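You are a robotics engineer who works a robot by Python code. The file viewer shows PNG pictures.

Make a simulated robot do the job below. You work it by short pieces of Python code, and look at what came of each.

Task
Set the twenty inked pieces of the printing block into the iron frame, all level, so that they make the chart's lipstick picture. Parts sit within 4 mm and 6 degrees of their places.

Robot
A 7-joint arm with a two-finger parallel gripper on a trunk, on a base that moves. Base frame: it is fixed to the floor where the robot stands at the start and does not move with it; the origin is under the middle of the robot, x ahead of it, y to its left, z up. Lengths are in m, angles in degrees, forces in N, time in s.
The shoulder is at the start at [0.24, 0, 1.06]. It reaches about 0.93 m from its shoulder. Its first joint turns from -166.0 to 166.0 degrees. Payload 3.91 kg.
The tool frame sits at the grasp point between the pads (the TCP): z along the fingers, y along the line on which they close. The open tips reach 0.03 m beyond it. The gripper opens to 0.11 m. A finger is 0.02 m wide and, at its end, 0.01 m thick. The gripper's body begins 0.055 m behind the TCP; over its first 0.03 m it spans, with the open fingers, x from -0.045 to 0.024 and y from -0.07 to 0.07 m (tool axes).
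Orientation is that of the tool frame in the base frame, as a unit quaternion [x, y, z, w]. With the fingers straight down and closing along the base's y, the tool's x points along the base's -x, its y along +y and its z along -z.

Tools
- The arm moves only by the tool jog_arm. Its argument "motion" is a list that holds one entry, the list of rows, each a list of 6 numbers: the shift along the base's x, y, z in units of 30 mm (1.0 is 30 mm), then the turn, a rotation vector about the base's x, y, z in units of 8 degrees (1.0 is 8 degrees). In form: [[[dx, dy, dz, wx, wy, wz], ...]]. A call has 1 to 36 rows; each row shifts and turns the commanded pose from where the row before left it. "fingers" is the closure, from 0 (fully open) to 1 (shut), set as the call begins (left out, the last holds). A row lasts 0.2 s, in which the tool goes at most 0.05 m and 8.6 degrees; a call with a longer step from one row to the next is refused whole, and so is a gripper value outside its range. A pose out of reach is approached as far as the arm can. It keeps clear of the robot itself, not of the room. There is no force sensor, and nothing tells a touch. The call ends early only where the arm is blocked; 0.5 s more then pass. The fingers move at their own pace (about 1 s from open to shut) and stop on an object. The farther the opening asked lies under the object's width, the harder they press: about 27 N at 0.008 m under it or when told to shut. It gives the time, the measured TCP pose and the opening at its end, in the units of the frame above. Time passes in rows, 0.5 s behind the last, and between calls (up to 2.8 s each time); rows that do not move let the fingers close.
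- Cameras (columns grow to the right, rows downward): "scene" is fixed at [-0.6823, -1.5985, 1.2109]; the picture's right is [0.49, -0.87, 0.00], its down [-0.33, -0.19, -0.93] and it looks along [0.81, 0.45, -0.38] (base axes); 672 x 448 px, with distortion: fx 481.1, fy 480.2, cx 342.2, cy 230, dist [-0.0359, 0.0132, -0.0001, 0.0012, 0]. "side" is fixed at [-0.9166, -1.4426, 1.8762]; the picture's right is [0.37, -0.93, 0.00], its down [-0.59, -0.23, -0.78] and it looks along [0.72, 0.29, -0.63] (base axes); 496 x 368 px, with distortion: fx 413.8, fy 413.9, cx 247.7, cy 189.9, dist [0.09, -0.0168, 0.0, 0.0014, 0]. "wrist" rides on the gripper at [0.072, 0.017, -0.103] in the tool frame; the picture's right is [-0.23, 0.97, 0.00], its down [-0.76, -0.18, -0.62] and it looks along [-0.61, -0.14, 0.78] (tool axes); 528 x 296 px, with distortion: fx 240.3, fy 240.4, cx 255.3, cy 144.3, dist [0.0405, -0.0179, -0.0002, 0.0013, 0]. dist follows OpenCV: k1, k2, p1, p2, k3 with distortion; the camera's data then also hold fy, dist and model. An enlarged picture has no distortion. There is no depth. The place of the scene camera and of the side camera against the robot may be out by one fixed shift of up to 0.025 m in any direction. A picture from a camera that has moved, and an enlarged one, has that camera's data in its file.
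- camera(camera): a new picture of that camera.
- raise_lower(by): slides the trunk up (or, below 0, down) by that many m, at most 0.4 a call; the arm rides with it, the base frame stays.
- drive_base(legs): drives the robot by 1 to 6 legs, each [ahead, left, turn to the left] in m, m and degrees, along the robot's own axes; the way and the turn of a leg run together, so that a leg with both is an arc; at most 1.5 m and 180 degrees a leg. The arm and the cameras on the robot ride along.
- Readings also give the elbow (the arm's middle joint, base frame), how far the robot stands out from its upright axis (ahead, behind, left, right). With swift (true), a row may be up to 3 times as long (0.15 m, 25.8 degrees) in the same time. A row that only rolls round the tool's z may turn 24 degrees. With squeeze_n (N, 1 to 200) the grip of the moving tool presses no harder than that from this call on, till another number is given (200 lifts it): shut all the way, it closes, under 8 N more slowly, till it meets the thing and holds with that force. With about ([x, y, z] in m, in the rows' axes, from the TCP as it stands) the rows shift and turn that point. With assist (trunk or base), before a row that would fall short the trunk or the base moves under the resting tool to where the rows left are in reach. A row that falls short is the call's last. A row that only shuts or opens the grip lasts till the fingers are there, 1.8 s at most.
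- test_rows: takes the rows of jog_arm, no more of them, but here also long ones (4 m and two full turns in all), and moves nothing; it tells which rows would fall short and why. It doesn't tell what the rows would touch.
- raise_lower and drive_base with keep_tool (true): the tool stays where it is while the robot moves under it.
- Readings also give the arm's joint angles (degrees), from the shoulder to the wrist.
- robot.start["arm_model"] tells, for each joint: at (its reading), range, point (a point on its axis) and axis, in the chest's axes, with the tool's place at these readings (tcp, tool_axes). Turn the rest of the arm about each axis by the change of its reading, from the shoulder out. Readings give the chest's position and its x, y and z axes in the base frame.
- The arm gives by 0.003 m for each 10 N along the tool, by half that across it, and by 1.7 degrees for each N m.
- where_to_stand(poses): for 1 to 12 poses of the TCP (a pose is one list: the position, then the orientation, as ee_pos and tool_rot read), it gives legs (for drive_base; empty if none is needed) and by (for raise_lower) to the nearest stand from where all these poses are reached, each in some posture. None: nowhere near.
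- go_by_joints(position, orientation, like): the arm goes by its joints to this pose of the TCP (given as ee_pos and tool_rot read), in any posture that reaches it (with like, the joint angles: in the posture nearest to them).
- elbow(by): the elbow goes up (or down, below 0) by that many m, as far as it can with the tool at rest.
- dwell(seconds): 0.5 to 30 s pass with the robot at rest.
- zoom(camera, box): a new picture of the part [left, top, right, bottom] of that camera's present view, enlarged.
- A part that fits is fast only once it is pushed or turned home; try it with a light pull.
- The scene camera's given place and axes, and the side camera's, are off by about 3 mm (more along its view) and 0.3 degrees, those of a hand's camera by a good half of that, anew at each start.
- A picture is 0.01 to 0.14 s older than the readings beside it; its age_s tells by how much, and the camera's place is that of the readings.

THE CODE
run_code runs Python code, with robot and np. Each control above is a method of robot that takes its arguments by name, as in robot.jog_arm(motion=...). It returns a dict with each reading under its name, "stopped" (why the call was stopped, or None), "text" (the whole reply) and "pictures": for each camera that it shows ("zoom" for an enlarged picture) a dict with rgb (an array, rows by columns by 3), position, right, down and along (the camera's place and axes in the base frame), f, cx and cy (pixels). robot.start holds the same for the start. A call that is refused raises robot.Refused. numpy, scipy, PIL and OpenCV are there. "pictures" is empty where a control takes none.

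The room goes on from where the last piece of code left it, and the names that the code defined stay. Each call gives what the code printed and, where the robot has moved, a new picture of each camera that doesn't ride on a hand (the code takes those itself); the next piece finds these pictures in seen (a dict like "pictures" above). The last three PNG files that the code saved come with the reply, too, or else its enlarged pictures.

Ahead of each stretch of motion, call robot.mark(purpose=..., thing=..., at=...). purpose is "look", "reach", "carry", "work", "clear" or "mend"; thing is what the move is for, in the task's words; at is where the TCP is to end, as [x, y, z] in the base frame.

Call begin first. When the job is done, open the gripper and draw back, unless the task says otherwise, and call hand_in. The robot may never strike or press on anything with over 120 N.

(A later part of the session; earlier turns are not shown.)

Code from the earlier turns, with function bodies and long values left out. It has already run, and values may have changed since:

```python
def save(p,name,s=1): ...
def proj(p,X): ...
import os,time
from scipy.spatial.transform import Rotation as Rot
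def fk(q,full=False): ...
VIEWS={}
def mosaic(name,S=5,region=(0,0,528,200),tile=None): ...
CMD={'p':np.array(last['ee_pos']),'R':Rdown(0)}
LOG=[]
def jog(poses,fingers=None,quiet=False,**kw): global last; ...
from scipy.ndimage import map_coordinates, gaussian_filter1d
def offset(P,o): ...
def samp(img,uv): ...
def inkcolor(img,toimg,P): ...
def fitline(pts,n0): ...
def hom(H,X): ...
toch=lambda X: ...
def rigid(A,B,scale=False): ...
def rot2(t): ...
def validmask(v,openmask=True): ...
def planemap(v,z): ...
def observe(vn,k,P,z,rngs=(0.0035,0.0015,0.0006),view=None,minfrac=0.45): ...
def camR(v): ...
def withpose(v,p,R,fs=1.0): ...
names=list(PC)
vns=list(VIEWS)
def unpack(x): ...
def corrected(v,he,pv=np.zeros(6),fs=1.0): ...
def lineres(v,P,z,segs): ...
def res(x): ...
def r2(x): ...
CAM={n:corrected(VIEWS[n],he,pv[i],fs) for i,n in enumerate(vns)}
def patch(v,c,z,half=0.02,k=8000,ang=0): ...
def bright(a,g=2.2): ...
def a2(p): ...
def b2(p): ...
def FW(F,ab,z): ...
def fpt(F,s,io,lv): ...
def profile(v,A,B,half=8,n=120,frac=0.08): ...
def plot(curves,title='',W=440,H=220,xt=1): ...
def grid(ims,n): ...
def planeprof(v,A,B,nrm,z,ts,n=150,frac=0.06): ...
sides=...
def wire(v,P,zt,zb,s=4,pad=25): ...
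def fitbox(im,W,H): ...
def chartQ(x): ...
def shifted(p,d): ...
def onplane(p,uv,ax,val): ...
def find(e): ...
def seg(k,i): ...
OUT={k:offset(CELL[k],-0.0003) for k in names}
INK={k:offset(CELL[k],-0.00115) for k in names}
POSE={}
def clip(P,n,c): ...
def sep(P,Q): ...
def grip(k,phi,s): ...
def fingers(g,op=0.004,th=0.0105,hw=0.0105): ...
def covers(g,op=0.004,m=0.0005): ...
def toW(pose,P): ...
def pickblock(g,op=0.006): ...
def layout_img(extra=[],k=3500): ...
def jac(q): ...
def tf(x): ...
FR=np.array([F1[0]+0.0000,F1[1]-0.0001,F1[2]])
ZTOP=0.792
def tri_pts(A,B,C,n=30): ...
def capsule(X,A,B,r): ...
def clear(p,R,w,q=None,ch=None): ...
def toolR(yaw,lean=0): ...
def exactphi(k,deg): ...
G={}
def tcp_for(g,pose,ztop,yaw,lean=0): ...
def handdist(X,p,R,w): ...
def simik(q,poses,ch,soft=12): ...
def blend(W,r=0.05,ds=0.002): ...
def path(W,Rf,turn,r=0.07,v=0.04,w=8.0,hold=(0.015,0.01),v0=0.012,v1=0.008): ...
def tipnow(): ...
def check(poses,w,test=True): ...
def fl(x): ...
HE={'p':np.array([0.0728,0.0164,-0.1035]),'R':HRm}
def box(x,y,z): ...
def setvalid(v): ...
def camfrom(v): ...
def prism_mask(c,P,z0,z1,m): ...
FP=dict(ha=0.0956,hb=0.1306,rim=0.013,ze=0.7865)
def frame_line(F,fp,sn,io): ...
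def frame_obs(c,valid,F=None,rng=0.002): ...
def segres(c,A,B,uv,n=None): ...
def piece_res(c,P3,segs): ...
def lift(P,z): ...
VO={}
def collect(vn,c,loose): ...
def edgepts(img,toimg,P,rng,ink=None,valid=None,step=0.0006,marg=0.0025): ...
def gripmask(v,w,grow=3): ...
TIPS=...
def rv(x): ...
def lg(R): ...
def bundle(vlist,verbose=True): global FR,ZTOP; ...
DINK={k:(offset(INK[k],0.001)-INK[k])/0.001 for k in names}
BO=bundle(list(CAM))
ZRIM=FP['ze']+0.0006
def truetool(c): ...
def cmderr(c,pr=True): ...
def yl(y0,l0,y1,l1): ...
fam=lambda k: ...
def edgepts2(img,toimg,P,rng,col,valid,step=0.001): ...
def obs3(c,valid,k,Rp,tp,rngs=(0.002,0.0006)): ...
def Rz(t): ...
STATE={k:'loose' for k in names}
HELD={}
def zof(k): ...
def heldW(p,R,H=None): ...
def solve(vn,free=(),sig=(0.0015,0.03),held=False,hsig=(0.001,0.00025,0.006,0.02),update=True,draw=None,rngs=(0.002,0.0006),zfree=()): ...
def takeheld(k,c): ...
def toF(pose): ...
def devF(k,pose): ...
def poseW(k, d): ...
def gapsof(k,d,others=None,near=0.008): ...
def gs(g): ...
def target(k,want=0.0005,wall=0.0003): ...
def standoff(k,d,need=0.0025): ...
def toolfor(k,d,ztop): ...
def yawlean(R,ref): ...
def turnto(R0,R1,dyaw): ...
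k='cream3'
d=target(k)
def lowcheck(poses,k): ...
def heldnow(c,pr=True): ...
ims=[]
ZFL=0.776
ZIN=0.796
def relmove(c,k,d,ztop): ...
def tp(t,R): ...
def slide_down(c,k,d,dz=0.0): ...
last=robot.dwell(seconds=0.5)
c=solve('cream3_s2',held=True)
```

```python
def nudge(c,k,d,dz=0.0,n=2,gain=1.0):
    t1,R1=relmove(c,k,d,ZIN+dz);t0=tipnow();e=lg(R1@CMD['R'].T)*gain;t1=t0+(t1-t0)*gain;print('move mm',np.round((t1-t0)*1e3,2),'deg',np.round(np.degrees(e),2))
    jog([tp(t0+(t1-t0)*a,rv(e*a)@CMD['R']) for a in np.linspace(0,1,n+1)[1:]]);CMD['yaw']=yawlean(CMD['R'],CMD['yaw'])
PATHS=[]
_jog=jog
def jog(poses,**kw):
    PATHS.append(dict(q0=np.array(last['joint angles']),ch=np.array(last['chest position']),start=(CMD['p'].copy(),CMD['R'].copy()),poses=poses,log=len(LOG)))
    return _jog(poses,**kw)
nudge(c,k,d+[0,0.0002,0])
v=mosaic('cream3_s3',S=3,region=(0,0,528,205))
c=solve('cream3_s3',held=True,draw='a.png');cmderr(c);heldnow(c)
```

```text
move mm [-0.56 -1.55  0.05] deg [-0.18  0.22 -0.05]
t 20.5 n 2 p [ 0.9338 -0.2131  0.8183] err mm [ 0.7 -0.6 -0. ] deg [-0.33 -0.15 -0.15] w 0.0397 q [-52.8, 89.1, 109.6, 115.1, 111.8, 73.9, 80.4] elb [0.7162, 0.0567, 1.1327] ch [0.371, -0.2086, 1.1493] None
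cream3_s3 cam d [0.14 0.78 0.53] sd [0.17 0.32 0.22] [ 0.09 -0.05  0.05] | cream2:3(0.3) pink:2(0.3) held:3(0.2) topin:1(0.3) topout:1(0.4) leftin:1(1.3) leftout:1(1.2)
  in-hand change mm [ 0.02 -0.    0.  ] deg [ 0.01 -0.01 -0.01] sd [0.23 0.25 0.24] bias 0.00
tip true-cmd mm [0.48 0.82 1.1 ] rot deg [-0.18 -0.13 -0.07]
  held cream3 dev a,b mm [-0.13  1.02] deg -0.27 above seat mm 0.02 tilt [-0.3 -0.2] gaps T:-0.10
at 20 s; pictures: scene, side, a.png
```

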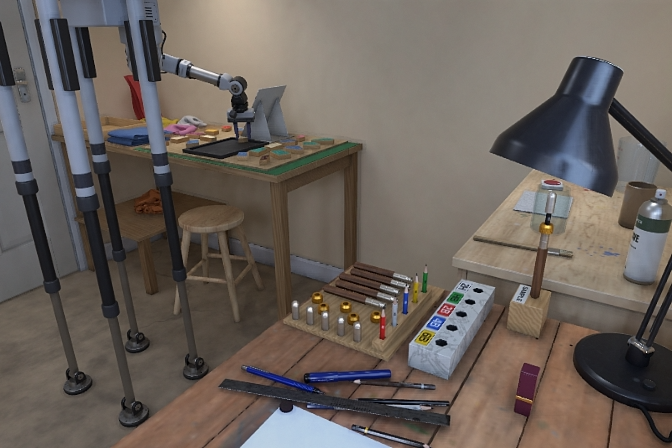

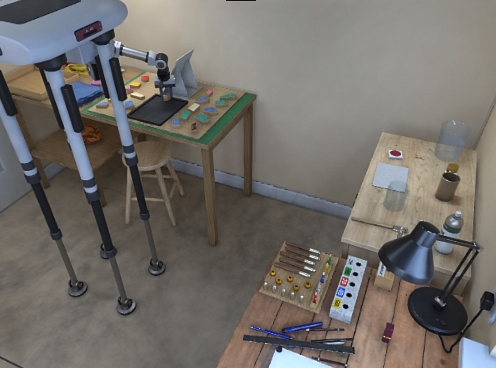

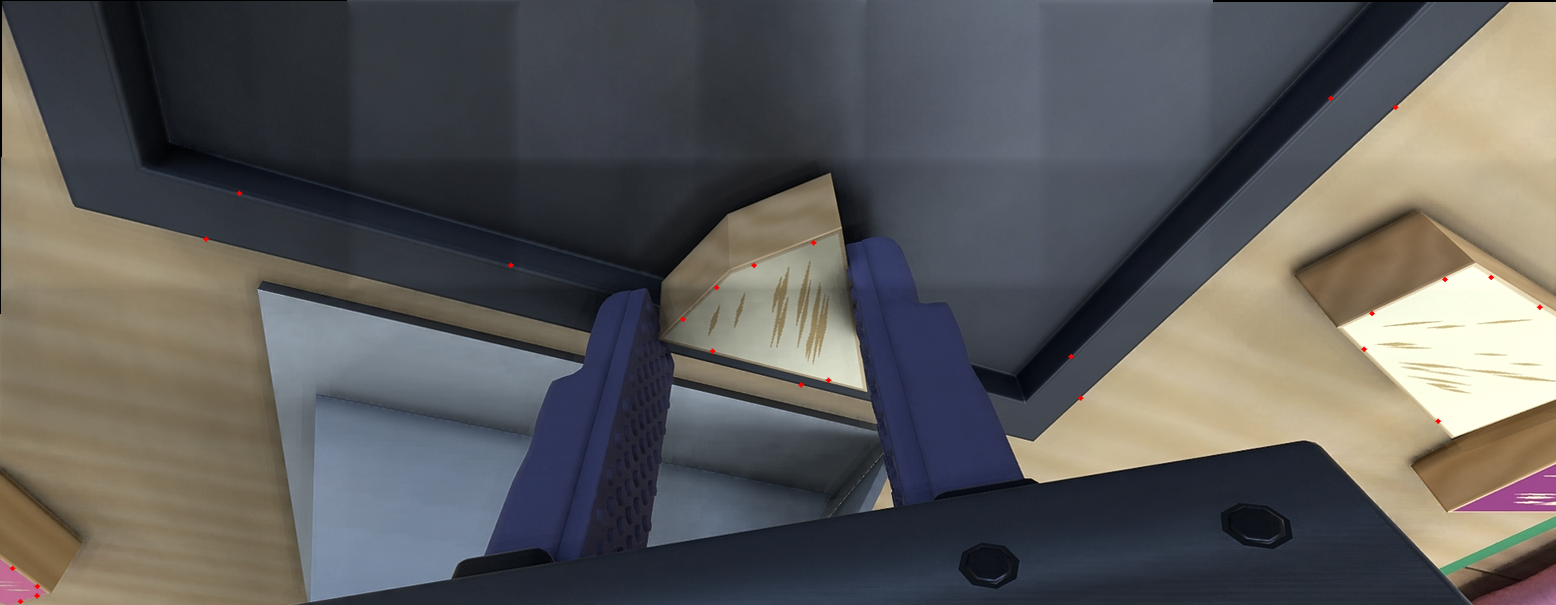

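```python
from scipy.sparse import lil_matrix
POSE0={k:POSE[k].copy() for k in names};POSE0['cream3']=BO['k'][names.index('cream3'),:3].copy()
for vn,li in [('L1',0),('L2',1),('L3',2),('L4',3),('cream3_h',4),('cream3_g',6),('cream3_p',7),('cream3_s',8),('cream3_s2',8),('cream3_s3',9)]: VIEWS[vn]['cmd']=LOG[li][:2]
_mosaic=mosaic
def mosaic(name,**kw):
    v=_mosaic(name,**kw);v['cmd']=(CMD['p'].copy(),CMD['R'].copy());v['log']=len(LOG)-1;return v
def frame_obs(c,valid,F=None,rng=0.002):
    F=FR if F is None else F;out=[];ts=np.arange(-rng-0.0006,rng+0.0006,0.00005);st=0.003
    for sn in sides:
        for io in('in','out'):
            A,B,n=frame_line(F,FP,sn,io);off=(c['position'][:2]-A)@n
            if off>(-0.012 if io=='in' else -0.003): continue
            L=np.linalg.norm(B-A);d=(B-A)/L;pts=[];S_=np.arange(0.002,L-0.004,st)
            X=A+(S_[:,None]+np.linspace(0,st,8))[:,:,None,None]*d+ts[None,None,:,None]*n;X3=np.c_[X.reshape(-1,2),np.full(X.size//2,FP['ze'])]
            fr=((X3-c['position'])@c['along']).reshape(len(S_),-1).min(1)>0.03;uv=np.clip(proj(c,X3),-9999,9999).reshape(len(S_),8,-1,2)
            ok=fr&(samp(valid,uv).min((1,2))>0.99);PR=samp(c['rgb'],uv).mean((1,3))
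            for s,pr in zip(S_[ok],PR[ok]):
                gr=gaussian_filter1d(pr,3,order=1,mode='nearest');j=np.argmax(gr[8:-8])+8
                if j<=8 or j>=len(gr)-9: continue
                lo,hi=pr[max(j-12,0)],pr[min(j+12,len(pr)-1)]
                if hi-lo<(6 if io=='in' else 25) or lo>100: continue
                t=ts[j]+0.00005*0.5*(gr[j-1]-gr[j+1])/(gr[j-1]-2*gr[j]+gr[j+1]);pts.append(A+(s+st/2)*d+t*n)
            if len(pts)>=5:
                pts=np.array(pts);nn,cc,inl=fitline(pts,n)
                if inl.sum()>=max(5,0.55*len(pts)) and nn@n>0.9993:
                    dd=np.array([-nn[1],nn[0]]);s=pts[inl]@dd;a,b=np.percentile(s,[10,90])
                    out.append((sn,io,proj(c,np.c_[[nn*cc+dd*a,nn*cc+dd*b],[FP['ze']]*2])))
    return out
pc=POSE['cream3'].copy();POSE['cream3']=POSE0['cream3']
for vn in vns+['cream3_h']: solve(vn,update=False)
POSE['cream3']=pc
for vn in['cream3_p','cream3_s','cream3_s2','cream3_s3']: solve(vn,held=True,update=False)
def bundle2(vlist,sig=(0.0007,0.0008,0.0007),apply=True):
    global ZTOP,FR,ZRIM
    ob={n:{k:s for k,s in VO[n]['p'].items() if VO[n]['state'][k]=='loose' and not n.startswith(k+'_g')} for n in vlist}
    ks=[k for k in names if any(k in ob[n] for n in vlist)];base={n:(CAM[n]['position'].copy(),camR(CAM[n])) for n in vlist};HR0=HE['R'].copy();NG=31;nv=len(vlist)
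    def un(x): return dict(hp=x[:3],hR=HR0@rv(x[3:6]),dp=x[6:9],dr=x[9:12],z=x[12],sc=1+x[13],F=x[14:17],fp=dict(ha=x[17],hb=x[18],rim=x[19],ze=x[20]),pad=x[21:23],fs=1+x[23],co=x[24:27],cr=x[27:30],bf=x[30],v=x[NG:NG+6*nv].reshape(-1,6),k=x[NG+6*nv:].reshape(-1,4))
    def res(x,split=False):
        o=un(x);B=[];PW={k:lift(toW(o['k'][i],(INK[k]+DINK[k]*o['k'][i,3])*o['sc']),o['z']) for i,k in enumerate(ks)}
        for i,n in enumerate(vlist):
            v=VIEWS[n];p=base[n][0]+o['v'][i,:3];R=rv(o['v'][i,3:])@base[n][1];c=withpose(v,p,R,o['fs'])
            for k,s in ob[n].items():
                B.append(('p',i,ks.index(k),(piece_res(c,PW[k],s)-o['bf']*100)/np.hypot(0.3,0.0001*c['f']/np.linalg.norm(PW[k][0]-p))))
            for sn,io,uv in VO[n]['f']:
                A,Bb,nn=frame_line(o['F'],o['fp'],sn,io);A,Bb=lift(np.array([A,Bb]),o['fp']['ze']);B.append(('f',i,None,segres(c,A,Bb,uv,nn)/np.hypot(0.4,0.00012*c['f']/np.linalg.norm((A+Bb)/2-p))))
            Rt=Rot.from_quat(v['rot']).as_matrix();Rd=camR(v)
            B+=[('ee',i,None,np.r_[(v['ee']+Rt@o['hp']-p)/sig[0],lg(Rt@o['hR']@R.T)/np.radians(0.1)]),('pic',i,None,np.r_[(v['position']+Rd@o['dp']-p)/sig[1],lg(Rd@rv(o['dr'])@R.T)/np.radians(0.07)])]
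            if 'cmd' in v: Rc=rv(o['cr'])@v['cmd'][1];B.append(('cmd',i,None,np.r_[(v['cmd'][0]+o['co']+Rc@o['hp']-p)/sig[2],lg(Rc@o['hR']@R.T)/np.radians(0.2)]))
        for n,s,uv in TIPS:
            X=np.c_[s[:,0]*o['pad'][0],s[:,1]*(VIEWS[n]['width']/2+o['pad'][1]),np.full(len(s),0.03)];B.append(('t',None,None,((proj(withpose(VIEWS[n],o['hp'],o['hR'],o['fs']),X)-uv)/(1.5*VIEWS[n]['f']/961)).ravel()))
        B.append(('pr',None,None,np.r_[o['dp']/0.0017,o['dr']/np.radians(0.2),x[13]/0.002,(x[21]-0.01)/0.0003,(x[22]-0.0003)/0.0006,x[23]/0.001,(x[18]-x[17]-0.035)/0.0003,o['co']/0.001,o['cr']/0.002,x[30]/0.003]))
        for i,k in enumerate(ks): B.append(('pr',None,i,np.r_[o['k'][i,3]/0.0002,(o['k'][i,:3]-POSE0[k])/[.005,.005,.05]]))
        return B if split else np.concatenate([b[3] for b in B])
    x0=np.r_[HE['p'],np.zeros(3),HE['dp'],HE['dr'],ZTOP,0,FR,FP['ha'],FP['hb'],FP['rim'],FP['ze'],0.01,0.0008,0,np.zeros(7),np.zeros(6*nv),np.ravel([np.r_[POSE0[k],0] for k in ks])]
    B=res(x0,True);vi=np.concatenate([np.full(len(b[3]),-1 if b[1] is None else b[1]) for b in B]);ki=np.concatenate([np.full(len(b[3]),-1 if b[2] is None else b[2]) for b in B]);x=x0.copy();h=1e-6
    for it in range(4):
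        r0=res(x);J=np.zeros((len(r0),len(x)));rows=np.arange(len(r0))
        for a in range(NG): y=x.copy();y[a]+=h;J[:,a]=(res(y)-r0)/h
        for a in range(6): y=x.copy();y[NG+a:NG+6*nv:6]+=h;dr=(res(y)-r0)/h;m=vi>=0;J[rows[m],NG+6*vi[m]+a]=dr[m]
        for a in range(4): y=x.copy();y[NG+6*nv+a::4]+=h;dr=(res(y)-r0)/h;m=ki>=0;J[rows[m],NG+6*nv+4*ki[m]+a]=dr[m]
        w_=1/(1+(r0/2.5)**2) if it else np.ones(len(r0));A=J.T@(J*w_[:,None]);x-=np.linalg.solve(A,J.T@(w_*r0))
    o=un(x);sd=np.sqrt(np.diag(np.linalg.inv(A)));B=res(x,True)
    print({t:round(float(np.sqrt(np.mean(np.concatenate([b[3] for b in B if b[0]==t])**2))),2) for t in('p','f','ee','pic','cmd','t')})
    for n_,a,b in[('hp',0,3),('dp',6,9),('z',12,13),('sc',13,14),('F',14,17),('fp',17,21),('pad',21,23),('fs',23,24),('co',24,27),('cr',27,30),('bf',30,31)]: print(n_,np.round(x[a:b]*1e3,2),'+-',np.round(sd[a:b]*1e3,2),end='; ')
    print();print('ink offs',{k:round(float(o['k'][i,3])*1e3,2) for i,k in enumerate(ks)})
    if apply:
        HE.update(p=o['hp'].copy(),R=o['hR'],dp=o['dp'].copy(),dr=o['dr'].copy(),co=o['co'].copy(),cr=o['cr'].copy());ZTOP=o['z'];FR=o['F'].copy();FP.update(o['fp']);ZRIM=FP['ze']+0.0006
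        for i,k in enumerate(ks):
            POSE0[k]=o['k'][i,:3].copy()
            if STATE[k]=='loose' and HELD.get('k')!=k: POSE[k]=POSE0[k].copy()
        for i,n in enumerate(vlist): CAM[n]=withpose(VIEWS[n],base[n][0]+o['v'][i,:3],rv(o['v'][i,3:])@base[n][1],o['fs'])
    return o,B,sd
def showerr(vlist,B,sd,sig=(0.0007,0.0008,0.0007)):
    for i,n in enumerate(vlist):
        print(f'{n:10s}',*[f"{b[0]} {np.round(b[3][:3]*s_*1e3,2)} {np.round(b[3][3:]*r_,2)}" for t,s_,r_ in zip(('ee','pic','cmd'),sig,(.1,.07,.2)) for b in B if b[0]==t and b[1]==i],'sd',np.round(sd[31+6*i:34+6*i]*1e3,2))
vl=[n for n in CAM if n!='cream3_s2'];t=time.time();o,B,sd=bundle2(vl);showerr(vl,B,sd);print(time.time()-t)
save(VIEWS['cream3_s3']['rgb'][::4,::4],'a.png')
```

```text
L0 cam d [0.33 0.06 0.02] sd [0.38 0.35 0.41] [-0.08 -0.02  0.01] | yellow:1(0.5) bR1:3(0.3) bL2:4(1.4) teal2:4(0.8) maroon:4(0.6) red:3(0.8) leftin:1(0.1) leftout:1(0.2)
L1 cam d [-0.33 -0.24  0.14] sd [0.32 0.3  0.28] [ 0.02 -0.02 -0.04] | yellow:3(0.7) purple:4(1.1) cream1:3(0.4) cream2:2(0.5) bR1:4(0.4) pink:5(0.8) bR2:4(1.0) teal1:4(0.9) teal4:4(0.5) teal3:4(0.5) bL2:5(1.1) teal2:4(0.5) bL1:3(0.3) maroon:2(0.2) topin:1(0.2) topout:1(0.5) leftin:1(0.2) leftout:1(0.1)
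L2 cam d [0.3  0.24 0.09] sd [0.32 0.33 0.21] [-0.03 -0.02  0.05] | cream1:1(0.1) cream2:2(0.6) bR1:3(0.4) bR2:5(1.0) teal1:3(0.5) bL2:3(0.7) teal2:4(0.5) bL1:4(0.4) maroon:4(0.4) bB2:4(0.6) rightin:1(0.1) rightout:1(0.3) topin:1(0.2) topout:1(0.1) leftin:1(0.3) leftout:1(0.2)
   cream2 moved mm [0.03 0.57] deg 0.00 bias 0.07 dz 0.00 sd [0.21 0.21]
L3 cam d [-0.17 -0.19 -0.13] sd [0.32 0.3  0.28] [0.06 0.08 0.01] | yellow:3(0.7) purple:4(1.2) cream1:2(0.5) bB1:3(1.1) cream2:2(0.6) bR1:4(0.7) bR2:5(1.2) cream5:1(0.3) teal1:4(1.2) teal4:3(0.5) teal3:3(0.3) bL2:4(0.8) teal2:3(0.4) bL1:3(0.5) bB2:3(0.6) red:4(0.6) rightin:1(0.2) rightout:1(0.1) topin:1(0.2) topout:1(0.3)
   cream2 moved mm [0.04 0.61] deg -0.00 bias 0.07 dz -0.00 sd [0.2  0.19]
L4 cam d [ 0.19 -0.16 -0.3 ] sd [0.33 0.24 0.34] [0.02 0.05 0.03] | yellow:4(0.6) purple:2(0.4) bB1:4(1.0) cream3:4(0.8) cream2:2(0.5) bR2:5(1.6) cream5:3(0.3) teal4:3(0.7) teal3:4(0.8) bL2:5(0.6) cream4:4(0.9) rightin:1(0.3) rightout:1(0.4) topin:1(0.3) topout:1(0.2)
   cream2 moved mm [-0.02  0.69] deg 0.02 bias 0.06 dz -0.00 sd [0.19 0.17]
cream3_h cam d [-0.07  0.03  0.23] sd [0.26 0.26 0.28] [ 0.06  0.03 -0.03] | yellow:2(0.2) purple:4(0.6) bB1:3(0.4) cream3:4(0.2) cream4:1(0.1)
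cream3_p cam d [-0.36  0.8   0.27] sd [0.15 0.17 0.12] [-0.   -0.02 -0.02] | purple:2(0.7) cream2:3(0.4) pink:2(0.4) held:3(0.1) rightin:1(0.3) rightout:1(0.5) topin:1(0.4) topout:1(0.3) leftin:1(0.6) leftout:1(1.3)
  in-hand change mm [-0.01  0.01  0.  ] deg [ 0.01 -0.    0.01] sd [0.23 0.25 0.24] bias 0.00
cream3_s cam d [-0.02 -0.1   0.38] sd [0.19 0.18 0.11] [-0.03 -0.01 -0.01] | purple:2(0.5) cream2:3(0.2) held:3(0.1) rightin:1(0.2) rightout:1(0.3) topin:1(0.1) topout:1(0.4) leftin:1(0.6) leftout:1(1.1)
  in-hand change mm [-0.01  0.    0.  ] deg [ 0.01 -0.    0.01] sd [0.23 0.25 0.24] bias 0.01
cream3_s2 cam d [-0.02 -0.1   0.38] sd [0.19 0.18 0.11] [-0.03 -0.01 -0.02] | purple:2(0.5) cream2:3(0.3) held:3(0.1) rightin:1(0.1) rightout:1(0.4) topin:1(0.1) topout:1(0.4) leftin:1(0.6) leftout:1(1.0)
  in-hand change mm [-0.02  0.    0.  ] deg [ 0.01 -0.    0.  ] sd [0.23 0.25 0.24] bias 0.01
cream3_s3 cam d [0.12 0.72 0.58] sd [0.15 0.22 0.12] [ 0.09 -0.04  0.06] | cream2:3(0.1) pink:2(0.4) held:3(0.2) rightin:1(0.1) rightout:1(0.3) topin:1(0.3) topout:1(0.4) leftin:1(1.2) leftout:1(1.3)
  in-hand change mm [ 0. -0.  0.] deg [ 0.01 -0.01 -0.01] sd [0.23 0.25 0.24] bias 0.00
{'p': 0.47, 'f': 0.38, 'ee': 0.72, 'pic': 0.74, 'cmd': 0.74, 't': 0.76}
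hp [  73.03   16.7  -104.11] +- [0.26 0.16 0.44]; dp [-0.08  0.09  0.  ] +- [0.36 0.37 0.54]; z [790.07] +- [0.45]; sc [3.06] +- [1.4]; F [  817.27  -220.27 -1610.41] +- [0.46 0.26 0.83]; fp [ 95.83 130.83  13.1  784.64] +- [0.12 0.32 0.06 0.46]; pad [9.94 0.93] +- [0.11 0.16]; fs [-0.17] +- [0.65]; co [-0.2   0.22  0.47] +- [0.33 0.34 0.33]; cr [-1.68 -0.05 -1.03] +- [1.1  1.08 1.1 ]; bf [-2.6] +- [0.58]; 
ink offs {'yellow': -0.09, 'purple': -0.09, 'cream1': 0.0, 'bB1': 0.1, 'cream3': 0.14, 'cream2': 0.18, 'bR1': 0.15, 'pink': -0.18, 'bR2': -0.05, 'cream5': 0.02, 'teal1': -0.1, 'teal4': -0.02, 'teal3': -0.07, 'bL2': 0.06, 'teal2': 0.04, 'bL1': 0.02, 'maroon': -0.06, 'bB2': 0.05, 'cream4': 0.15, 'red': -0.07}
L0         ee [-0.21  0.5  -0.  ] [ 0.17 -0.01 -0.02] pic [-0.43 -0.18  0.4 ] [0.04 0.07 0.01] sd [0.52 0.45 0.6 ]
L1         ee [0.32 0.83 0.58] [-0.13  0.   -0.01] pic [-0.05  0.18 -0.67] [0.01 0.05 0.07] cmd [ 0.06 -0.61  0.05] [ 0.13 -0.09  0.07] sd [0.43 0.36 0.53]
L2         ee [-0.63 -0.43 -0.38] [-0.03 -0.02 -0.11] pic [-0.17  0.99  0.08] [ 0.04  0.   -0.03] cmd [ 0.73 -0.9   0.95] [0.06 0.12 0.17] sd [0.4  0.38 0.5 ]
L3         ee [0.24 0.3  0.16] [-0.06 -0.04  0.01] pic [-0.01 -0.47 -0.49] [-0.06 -0.11 -0.01] cmd [ 1.3  -0.36  0.03] [ 0.17  0.1  -0.03] sd [0.42 0.36 0.51]
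L4         ee [-0.09  0.77  0.38] [-0.03  0.01 -0.08] pic [ 0.09 -1.96  0.5 ] [ 0.01 -0.03 -0.03] cmd [-0.93  0.22 -0.21] [ 0.08 -0.07  0.24] sd [0.39 0.32 0.49]
cream3_h   ee [ 0.08 -0.54 -0.12] [-0.08  0.04  0.09] pic [ 0.24  0.93 -0.42] [ 0.   -0.11  0.01] cmd [0.25 0.71 0.76] [-0.03  0.06  0.06] sd [0.37 0.32 0.46]
cream3_g   ee [-0.49 -0.01  0.45] [ 0.06 -0.01  0.06] pic [-0.15  1.37  0.98] [ 0.02 -0.01 -0.01] cmd [ 0.19  0.26 -0.08] [-0.05  0.06  0.05] sd [0.43 0.44 0.55]
cream3_p   ee [ 0.92 -0.54 -0.39] [0.03 0.04 0.11] pic [-0.25 -1.72  0.37] [ 0.01 -0.03  0.01] cmd [-0.37  1.04 -0.72] [-0.02 -0.26 -0.15] sd [0.36 0.3  0.45]
cream3_s   ee [ 0.4   0.09 -0.23] [ 0.08 -0.05  0.02] pic [ 0.07 -0.04 -0.31] [ 0.03  0.03 -0.  ] cmd [-0.54  0.2  -0.5 ] [-0.19 -0.07 -0.26] sd [0.36 0.31 0.45]
cream3_s3  ee [ 0.31 -0.96 -0.89] [-0.19 -0.05 -0.1 ] pic [-0.43  0.12  0.43] [-0.07  0.04 -0.02] cmd [-0.3  -0.63 -0.33] [ 0.05  0.1  -0.01] sd [0.36 0.32 0.45]
6.329656600952148
at 20 s; pictures: a.png
```

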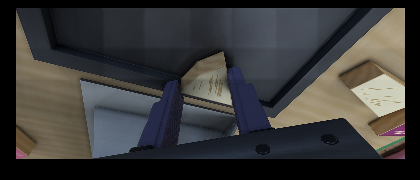

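```python
ZFL=ZTOP-0.014;ZIN=ZFL+0.02
for n in['cream3_p','cream3_s','cream3_s3']: c=solve(n,held=True,update=False);heldnow(c)
def via_for(t0,t1,zc):
    """keep the hand on the robot's side of the chart"""
    W=[]
    def far(t,side): return t[0]>0.88 and (t[1]<-0.34 if side<0 else t[1]>-0.12)
    if t1[0]>0.86 and t0[0]>0.86:
        xs=0.865
        for y in ([-0.15,-0.33] if t0[1]>t1[1] else [-0.33,-0.15]):
            if min(t0[1],t1[1])+0.03<y<max(t0[1],t1[1])-0.03: W.append(np.array([xs,y,zc]))
    return W
k2='teal3';g=G[k2];yaw=125;yw=np.degrees(g['phi']+POSE[k2][2])+90;yaw=yaw+(yw-yaw+90)%180-90
t1=np.r_[toW(POSE[k2],g['c']),ZTOP+0.022];t0=tipnow();zc=0.845
W=[t0,np.r_[t0[:2]+[-0.003,0],zc-0.01],np.array([0.86,-0.27,zc]),np.array([0.88,-0.40,zc]),np.r_[t1[:2],zc],t1]
poses=[(CMD['p'],CMD['R'])]+path(W,turnto(CMD['R'],toolR(yaw),yaw-CMD['yaw']),abs(yaw-CMD['yaw']),r=[0.025,0.06,0.06,0.03],hold=(0.06,0.02))
print(yaw,check(poses,g['w']+0.016));Q=simik(last['joint angles'],poses,np.array(last['chest position']));print(fk(Q[-1],True)[2][3]+last['chest position'])
print([(round(clear(p,R,0.06,q,np.array(last['chest position']))[0]*1e3),clear(p,R,0.06,q,np.array(last['chest position']))[1]) for (p,R),q in zip(poses,Q)])
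save(VIEWS['cream3_s3']['rgb'][::4,::4],'a.png')
```

```text
cream3_p cam d [-0.47  0.73  0.13] sd [0.15 0.17 0.12] [ 0.01  0.01 -0.02] | purple:2(0.6) cream2:3(0.3) pink:2(0.2) held:3(0.1) rightin:1(0.1) rightout:1(0.3) topin:1(0.2) topout:1(0.4) leftin:1(0.4) leftout:1(0.9)
  in-hand change mm [-0.01  0.04  0.  ] deg [-0.   -0.01  0.01] sd [0.23 0.25 0.24] bias -0.00
  held cream3 dev a,b mm [ 0.36 -3.6 ] deg 0.08 above seat mm 4.16 tilt [-0.05  0.21] gaps T:4.69
cream3_s cam d [-0.21 -0.13  0.22] sd [0.19 0.18 0.11] [-0.03  0.   -0.01] | purple:2(0.5) cream2:3(0.2) held:3(0.1) rightin:1(0.1) rightout:1(0.2) topin:1(0.1) topout:1(0.5) leftin:1(0.7) leftout:1(0.9)
  in-hand change mm [-0.01  0.03  0.  ] deg [ 0.   -0.01  0.01] sd [0.23 0.25 0.24] bias 0.00
  held cream3 dev a,b mm [-1.57  1.26] deg 0.03 above seat mm -0.22 tilt [ 0.17 -0.22] gaps T:-0.14
cream3_s3 cam d [-0.    0.6   0.41] sd [0.15 0.22 0.12] [ 0.12 -0.02  0.05] | cream2:3(0.3) pink:2(0.3) held:3(0.2) rightin:1(0.1) rightout:1(0.1) topin:1(0.2) topout:1(0.5) leftin:1(1.3) leftout:1(1.3)
  in-hand change mm [0.   0.02 0.  ] deg [-0.   -0.01 -0.  ] sd [0.23 0.25 0.24] bias 0.00
  held cream3 dev a,b mm [-0.04  1.08] deg -0.27 above seat mm -0.30 tilt [-0.26 -0.19] gaps T:-0.07
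rows 17 clear 14 mm body at row 1 end 59 q end [ -7.  80.  92.  73.  99.  85. -12.] margins [110.  31.  37.  22.  52.  25.  92.] max step 11.0
every row is in reach
125.02498155145187 (np.float64(0.0143011221386622), True)
[ 0.8267 -0.2021  1.0841]
[(15, 'body'), (14, 'body'), (23, 'body'), (48, 'body'), (66, 'fing'), (72, 'fing'), (83, 'fing'), (93, 'fing'), (98, 'fore'), (91, 'fore'), (84, 'fore'), (77, 'fore'), (72, 'fore'), (70, 'fore'), (70, 'fore'), (64, 'fore'), (59, 'fore')]
at 20 s; pictures: scene, side, a.png
```

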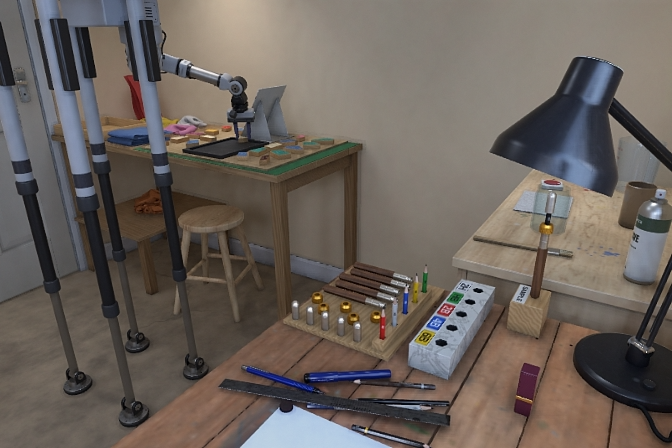

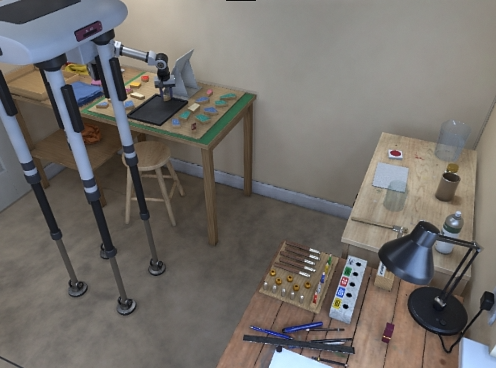

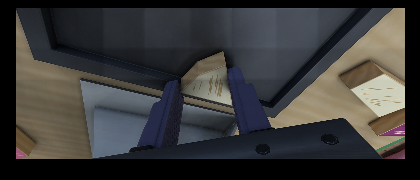

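```python
NAME={'cream3':'the small cream piece of the top row','teal3':'the teal piece of the top left corner','teal4':'the teal piece of the top right corner','cream2':'the upper right cream ray piece','cream5':'the upper left cream ray piece','red':"the lipstick's red tip piece",'cream4':'the lower left cream ray piece','teal1':'the left teal ray piece','teal2':'the right teal ray piece','cream1':'the lower right cream ray piece','pink':"the lipstick's pink shoulder piece",'yellow':"the lipstick's gold sleeve piece",'bL1':'the upper left blue piece','bL2':'the blue piece of the bottom left corner','bB1':'the wide blue piece of the bottom row','bB2':'the small blue piece of the bottom row','bR2':'the blue piece of the bottom right corner','bR1':'the upper right blue piece','purple':"the purple piece of the lipstick's case",'maroon':"the dark piece of the lipstick's case"}
def look(name,**kw): 
    mosaic(name,S=3,region=(0,0,528,205));return solve(name,**kw)
def report(ks=None):
    for k in ks or [k for k in names if STATE[k]=='placed']:
        d=devF(k,POSE[k]);print(f'  {k:7s} dev',np.round(d[:2]*1e3,2),'deg %.2f'%np.degrees(d[2]),gs(gapsof(k,d,near=0.004)))
def release(c,extra=0.008,draw=None):
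    k=HELD['k'];d,dz,tl=heldnow(c,False);robot.mark(purpose='clear',thing=NAME[k],at=fl(CMD['p']))
    jog([(CMD['p'],CMD['R'])],fingers=1-(G[k]['w']+extra)/0.11,quiet=True);print('opened',last['gripper_width'],'t',last['t'])
    POSE[k]=poseW(k,d);STATE[k]='placed';HELD.clear()
    c=look(k+'_r',free=[k],sig=(0.001,0.02),draw=draw);report([k]);return c
c=release(c,draw='a.png')
robot.mark(purpose='reach',thing=NAME[k2],at=fl(np.r_[t1[:2],ZTOP+0.022]))
jog(poses[1:],fingers=1-(G[k2]['w']+0.016)/0.11);CMD['yaw']=yaw
c=look('teal3_h',free=['teal3'],draw='b.png');cmderr(c)
```

```text
opened 0.0484 t 21.2
cream3_r cam d [-0.34  0.08 -0.33] sd [0.15 0.2  0.12] [0.03 0.03 0.01] | cream3:4(0.3) cream2:3(0.2) pink:2(0.3) rightin:1(0.1) rightout:1(0.2) topin:1(0.2) topout:1(0.4) leftin:1(0.8) leftout:1(0.8)
   cream3 moved mm [-0.36 -0.37] deg 0.04 bias 0.07 dz -0.00 sd [0.13 0.12]
  cream3  dev [0.35 0.73] deg -0.23 T:0.30
t 25.0 n 16 p [ 1.0006 -0.5178  0.8429] err mm [ 0.7 -0.2  0.8] deg [-0.   -0.26 -0.05] w 0.0614 q [-6.6, 79.3, 91.5, 72.9, 100.1, 85.4, -11.7] elb [0.8222, -0.203, 1.0818] ch [0.3711, -0.2086, 1.1497] None
teal3_h cam d [-0.48 -0.41 -0.09] sd [0.27 0.26 0.22] [-0.02  0.04  0.01] | pink:5(0.8) bR2:1(0.4) teal4:3(0.3) teal3:4(0.4) bL2:3(0.4) teal2:2(0.2) maroon:1(0.2)
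   teal3 moved mm [0.51 0.37] deg 0.10 bias 0.03 dz 0.00 sd [0.18 0.18]
tip true-cmd mm [ 0.22 -0.41  0.61] rot deg [ 0.07 -0.21 -0.13]
at 25 s; pictures: scene, side, a.png, b.png
```

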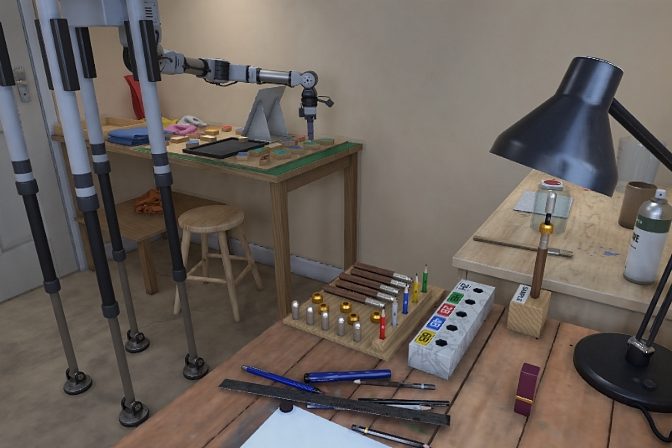

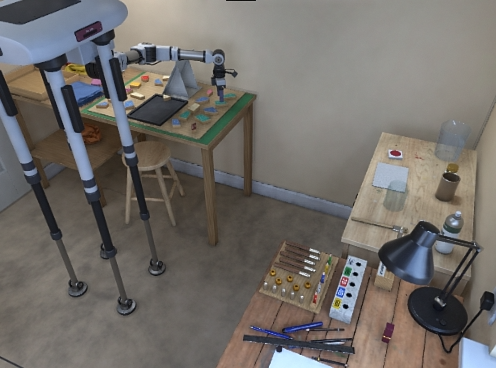

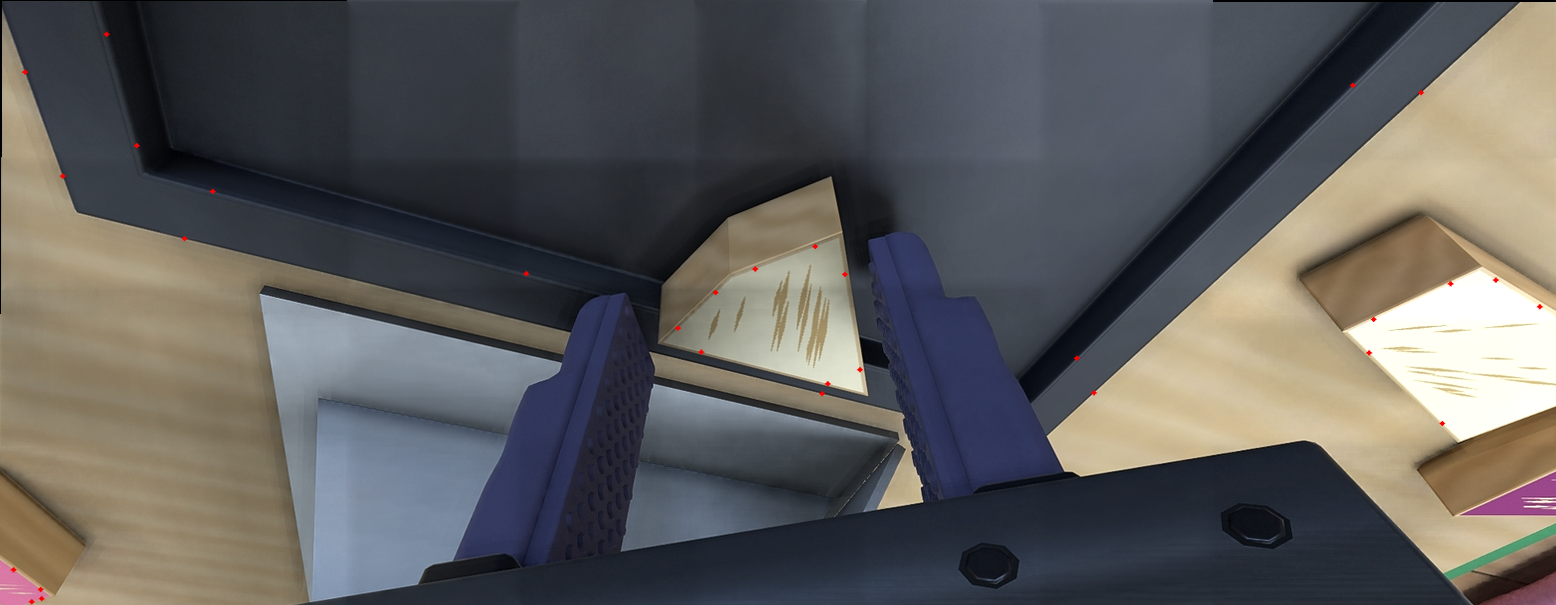

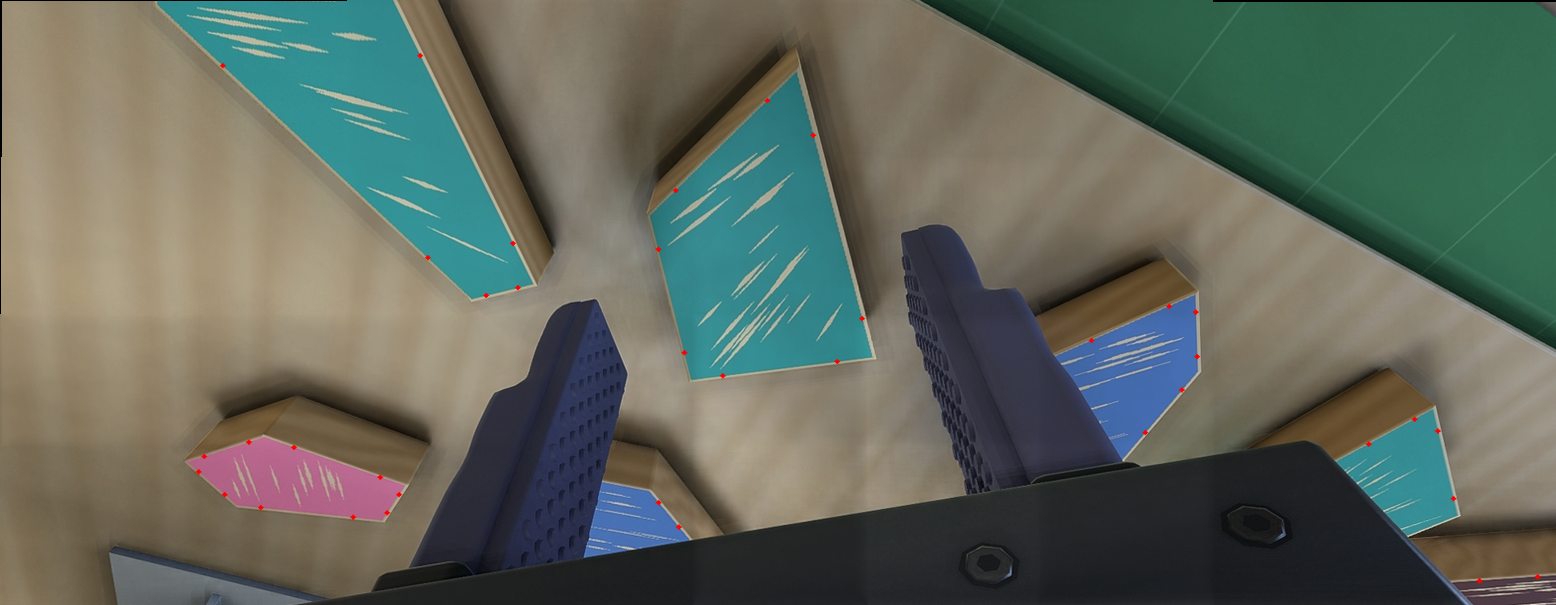

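```python
def nearyaw(k,pose,ref): 
    yw=np.degrees(G[k]['phi']+pose[2])+90;return ref+(yw-ref+90)%180-90
def grasp(k,c,lean=0,N=14,draw=None):
    g=G[k];e,a=cmderr(c,False);yaw=nearyaw(k,POSE[k],CMD['yaw'])
    op=(last['gripper_width']-g['w'])/2;fc=min((sep(toW(POSE[k],f),toW(POSE[j],OUT[j])),j) for f in fingers(g,op) for j in names if j!=k and STATE[j]=='loose') if sum(s=='loose' for s in STATE.values())>1 else (1,'')
    print('finger room %.1f mm to %s'%(fc[0]*1e3,fc[1]));assert fc[0]>0.0015
    tip=np.r_[toW(POSE[k],g['c']),ZTOP-g['D']]-np.r_[0.5*e[:2],0.0008]
    jog(path([tipnow(),tip],yl(CMD['yaw'],lean,yaw,lean),1,v=0.014,v1=0.004),quiet=True);CMD['yaw']=yaw
    jog([(CMD['p'],CMD['R'])],fingers=1.0,squeeze_n=N);print('width read %.1f, piece %.1f'%(last['gripper_width']*1e3,g['w']*1e3))
    c=look(k+'_g',free=[k],sig=(0.002,0.05),draw=draw);cmderr(c);takeheld(k,c);return c
def lagged(poses,tau=0.1):
    out=[];p=CMD['p'].copy();pa=CMD['p']
    for pb,R in poses+[poses[-1]]*2:
        for t in np.linspace(0,1,11)[1:]: p=p+(pa+(pb-pa)*t-p)*(1-np.exp(-0.02/tau))
        out.append((p.copy(),R));pa=pb
    return out
def plan_carry(k,yaw,vias=(),zc=0.842,need=0.003,high=None,r0=0.03):
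    d=target(k);m,o=standoff(k,d,need);low=m>=0.0024 if high is None else not high
    if not low: o=np.zeros(2)
    print(k,'target',np.round(d[:2]*1e3,2),'%.2f'%np.degrees(d[2]),gs(gapsof(k,d)),'| standoff',np.round(o*1e3,1),'gap %.1f'%(m*1e3),'LOW' if low else 'HIGH')
    zt=ZIN+(0.003 if G[k]['D']>0.006 else G[k]['D']+0.004) if low else ZIN+0.02+0.004
    p1,R1=toolfor(k,d+np.r_[o,0],zt-0.0007);t1=p1+0.03*R1[:,2];y1=yawlean(R1,yaw);t0=tipnow();z2=max(zc,t1[2]+0.03)
    W=[t0,np.r_[t0[:2],zc]]+[np.r_[v_,zc] for v_ in vias]+[np.r_[t1[:2],z2],t1]
    poses=path(W,turnto(CMD['R'],R1,y1-CMD['yaw']),abs(y1-CMD['yaw']),r=[r0]+[0.06]*len(vias)+[0.018],hold=(0.028,z2-t1[2]-0.004),v1=0.004)
    cl,ok=check(poses,G[k]['w']);lc=min(lowcheck(poses,k),lowcheck(lagged(poses),k))
    fc=[j for j in names if STATE[j]=='placed' and any(sep(toW(toF(poseW(k,d+np.r_[o*s_,0])),f),toW(toF(POSE[j]),OUT[j]))<0.0008 for f in fingers(G[k],0.004*(1-s_)) for s_ in(0,1))]
    print('fingers over',fc)
    return dict(k=k,d=d,poses=poses,y1=y1,low=low,ok=ok and cl>0.006 and lc>0.002 and (not fc or G[k]['D']<0.006))
def do_carry(pl,draw='a.png'):
    assert pl['ok'];k=pl['k'];robot.mark(purpose='carry',thing=NAME[k],at=fl(toolfor(k,pl['d'],ZIN)[0]))
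    jog(pl['poses']);CMD['yaw']=pl['y1'];c=look(k+'_p',held=True,draw=draw);cmderr(c);heldnow(c);return c
c=grasp('teal3',c,draw='a.png')
pl=plan_carry('teal3',92,vias=[(0.885,-0.40),(0.865,-0.25)])
```

```text
finger room 10.6 mm to teal4
t 27.3 n 1 p [ 1.0004 -0.5162  0.8132] err mm [0.1 0.8 1.9] deg [ 0.2  -0.11  0.36] w 0.0449 q [-6.0, 77.2, 93.1, 71.1, 101.4, 83.0, -11.5] elb [0.823, -0.2054, 1.0678] ch [0.3711, -0.2086, 1.1493] None
width read 44.9, piece 45.7
teal3_g cam d [ 0.36 -1.03 -0.95] sd [0.26 0.27 0.22] [-0.08  0.03 -0.03] | pink:5(0.6) teal4:3(0.3) teal3:4(0.3) bL2:2(0.5) teal2:2(0.3)
   teal3 moved mm [-0.33  0.55] deg -0.02 bias 0.19 dz 0.00 sd [0.19 0.2 ]
tip true-cmd mm [ 0.16 -0.38  0.9 ] rot deg [ 0.15 -0.22  0.25]
grip depth mm 7.90 grip centre off mm [-0.81 -0.1   0.  ]
teal3 target [-0.7  0.7] 0.00 L:0.43 T:0.43 cream3:1.41 | standoff [ 2.7 -7.5] gap 3.2 LOW
rows 15 clear 16 mm body at row 14 end 16 q end [-62.  82. 103. 111. 103.  81.  37.] margins [102.  39.  44.  25.  61.  26. 135.] max step 10.0
every row is in reach
held piece clear 3.2 mm of rim
held piece clear 3.0 mm of cream3
Traceback (most recent call last):
  File "code44", line 34, in <module>
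    pl=plan_carry('teal3',92,vias=[(0.885,-0.40),(0.865,-0.25)])
  File "code44", line 27, in plan_carry
    fc=[j for j in names if STATE[j]=='placed' and any(sep(toW(toF(poseW(k,d+np.r_[o*s_,0])),f),toW(toF(POSE[j]),OUT[j]))<0.0008 for f in fingers(G[k],0.004*(1-s_)) for s_ in(0,1))]
                                                                                                                                                                ^^
NameError: name 's_' is not defined
at 27 s; pictures: scene, side, a.png
```

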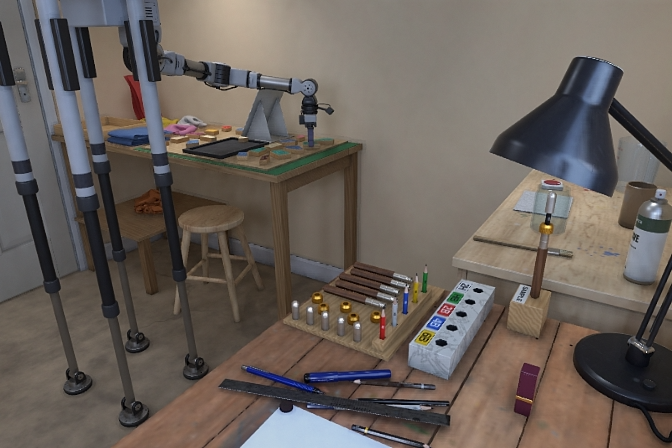

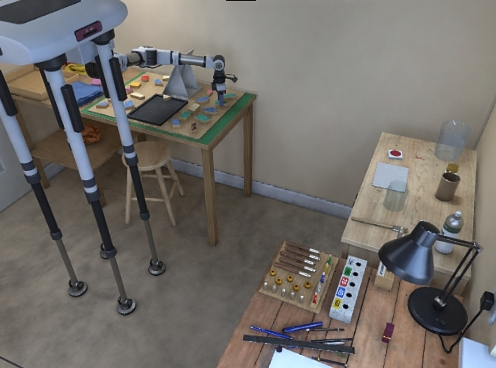

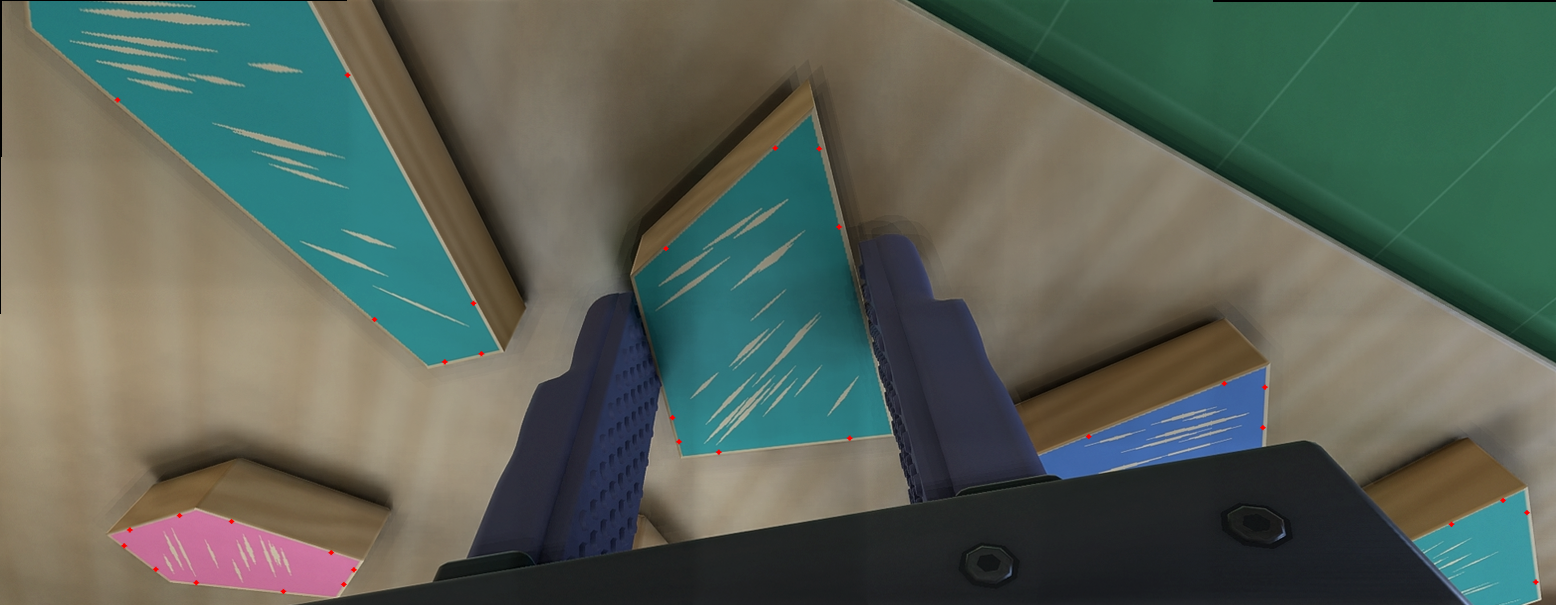

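```python
def plan_carry(k,yaw,vias=(),zc=0.842,need=0.003,high=None,r0=0.03):
    d=target(k);m,o=standoff(k,d,need);low=m>=0.0024 if high is None else not high
    if not low: o=np.zeros(2)
    print(k,'target',np.round(d[:2]*1e3,2),'%.2f'%np.degrees(d[2]),gs(gapsof(k,d)),'| standoff',np.round(o*1e3,1),'gap %.1f'%(m*1e3),'LOW' if low else 'HIGH')
    zt=ZIN+(0.003 if G[k]['D']>0.006 else G[k]['D']+0.004) if low else ZIN+0.02+0.005
    p1,R1=toolfor(k,d+np.r_[o,0],zt-0.0007);t1=p1+0.03*R1[:,2];y1=yawlean(R1,yaw);t0=tipnow();z2=max(zc,t1[2]+0.03)
    W=[t0,np.r_[t0[:2],zc]]+[np.r_[v_,zc] for v_ in vias]+[np.r_[t1[:2],z2],t1]
    poses=path(W,turnto(CMD['R'],R1,y1-CMD['yaw']),abs(y1-CMD['yaw']),r=[r0]+[0.06]*len(vias)+[0.018],hold=(0.028,z2-t1[2]-0.004),v1=0.004)
    cl,ok=check(poses,G[k]['w']);lc=min(lowcheck(poses,k),lowcheck(lagged(poses),k))
    fc=[j for j in names if STATE[j]=='placed' and any(sep(toW(toF(poseW(k,d+np.r_[o*s_,0])),f),toW(toF(POSE[j]),OUT[j]))<0.0008 for s_ in(0,1) for f in fingers(G[k],0.004*(1-s_)))]
    print('fingers over',fc)
    return dict(k=k,d=d,poses=poses,y1=y1,low=low,ok=ok and cl>0.006 and lc>0.002 and (not fc or G[k]['D']<0.006))
pl=plan_carry('teal3',92,vias=[(0.885,-0.40),(0.865,-0.25)])
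c=do_carry(pl)
```

```text
teal3 target [-0.7  0.7] 0.00 L:0.43 T:0.43 cream3:1.41 | standoff [ 2.7 -7.5] gap 3.2 LOW
rows 15 clear 16 mm body at row 14 end 16 q end [-62.  82. 103. 111. 103.  81.  37.] margins [102.  39.  44.  25.  61.  26. 135.] max step 10.0
every row is in reach
held piece clear 3.2 mm of rim
held piece clear 3.0 mm of cream3
fingers over []
t 30.8 n 15 p [ 0.921  -0.1634  0.8216] err mm [0.6 0.1 1.1] deg [-0.41  0.01 -0.  ] w 0.0449 q [-61.8, 82.2, 102.8, 110.6, 102.0, 80.6, 36.8] elb [0.6701, 0.0871, 1.0913] ch [0.3705, -0.2087, 1.1472] None
teal3_p cam d [-0.12  0.32 -0.22] sd [0.22 0.28 0.33] [0.01 0.02 0.  ] | cream3:3(0.4) held:3(0.3) topout:1(0.4) leftin:1(0.5) leftout:1(0.1)
  in-hand change mm [ 0.08 -0.03  0.07] deg [ 0.01  0.15 -0.02] sd [0.17 0.14 0.24] bias 0.15
tip true-cmd mm [0.63 0.28 0.99] rot deg [-0.32  0.02 -0.08]
  held teal3 dev a,b mm [ 1.77 -6.22] deg -0.10 above seat mm 3.35 tilt [-0.17  0.  ] gaps L:2.86 T:7.30 cream3:3.33
at 31 s; pictures: scene, side, a.png
```

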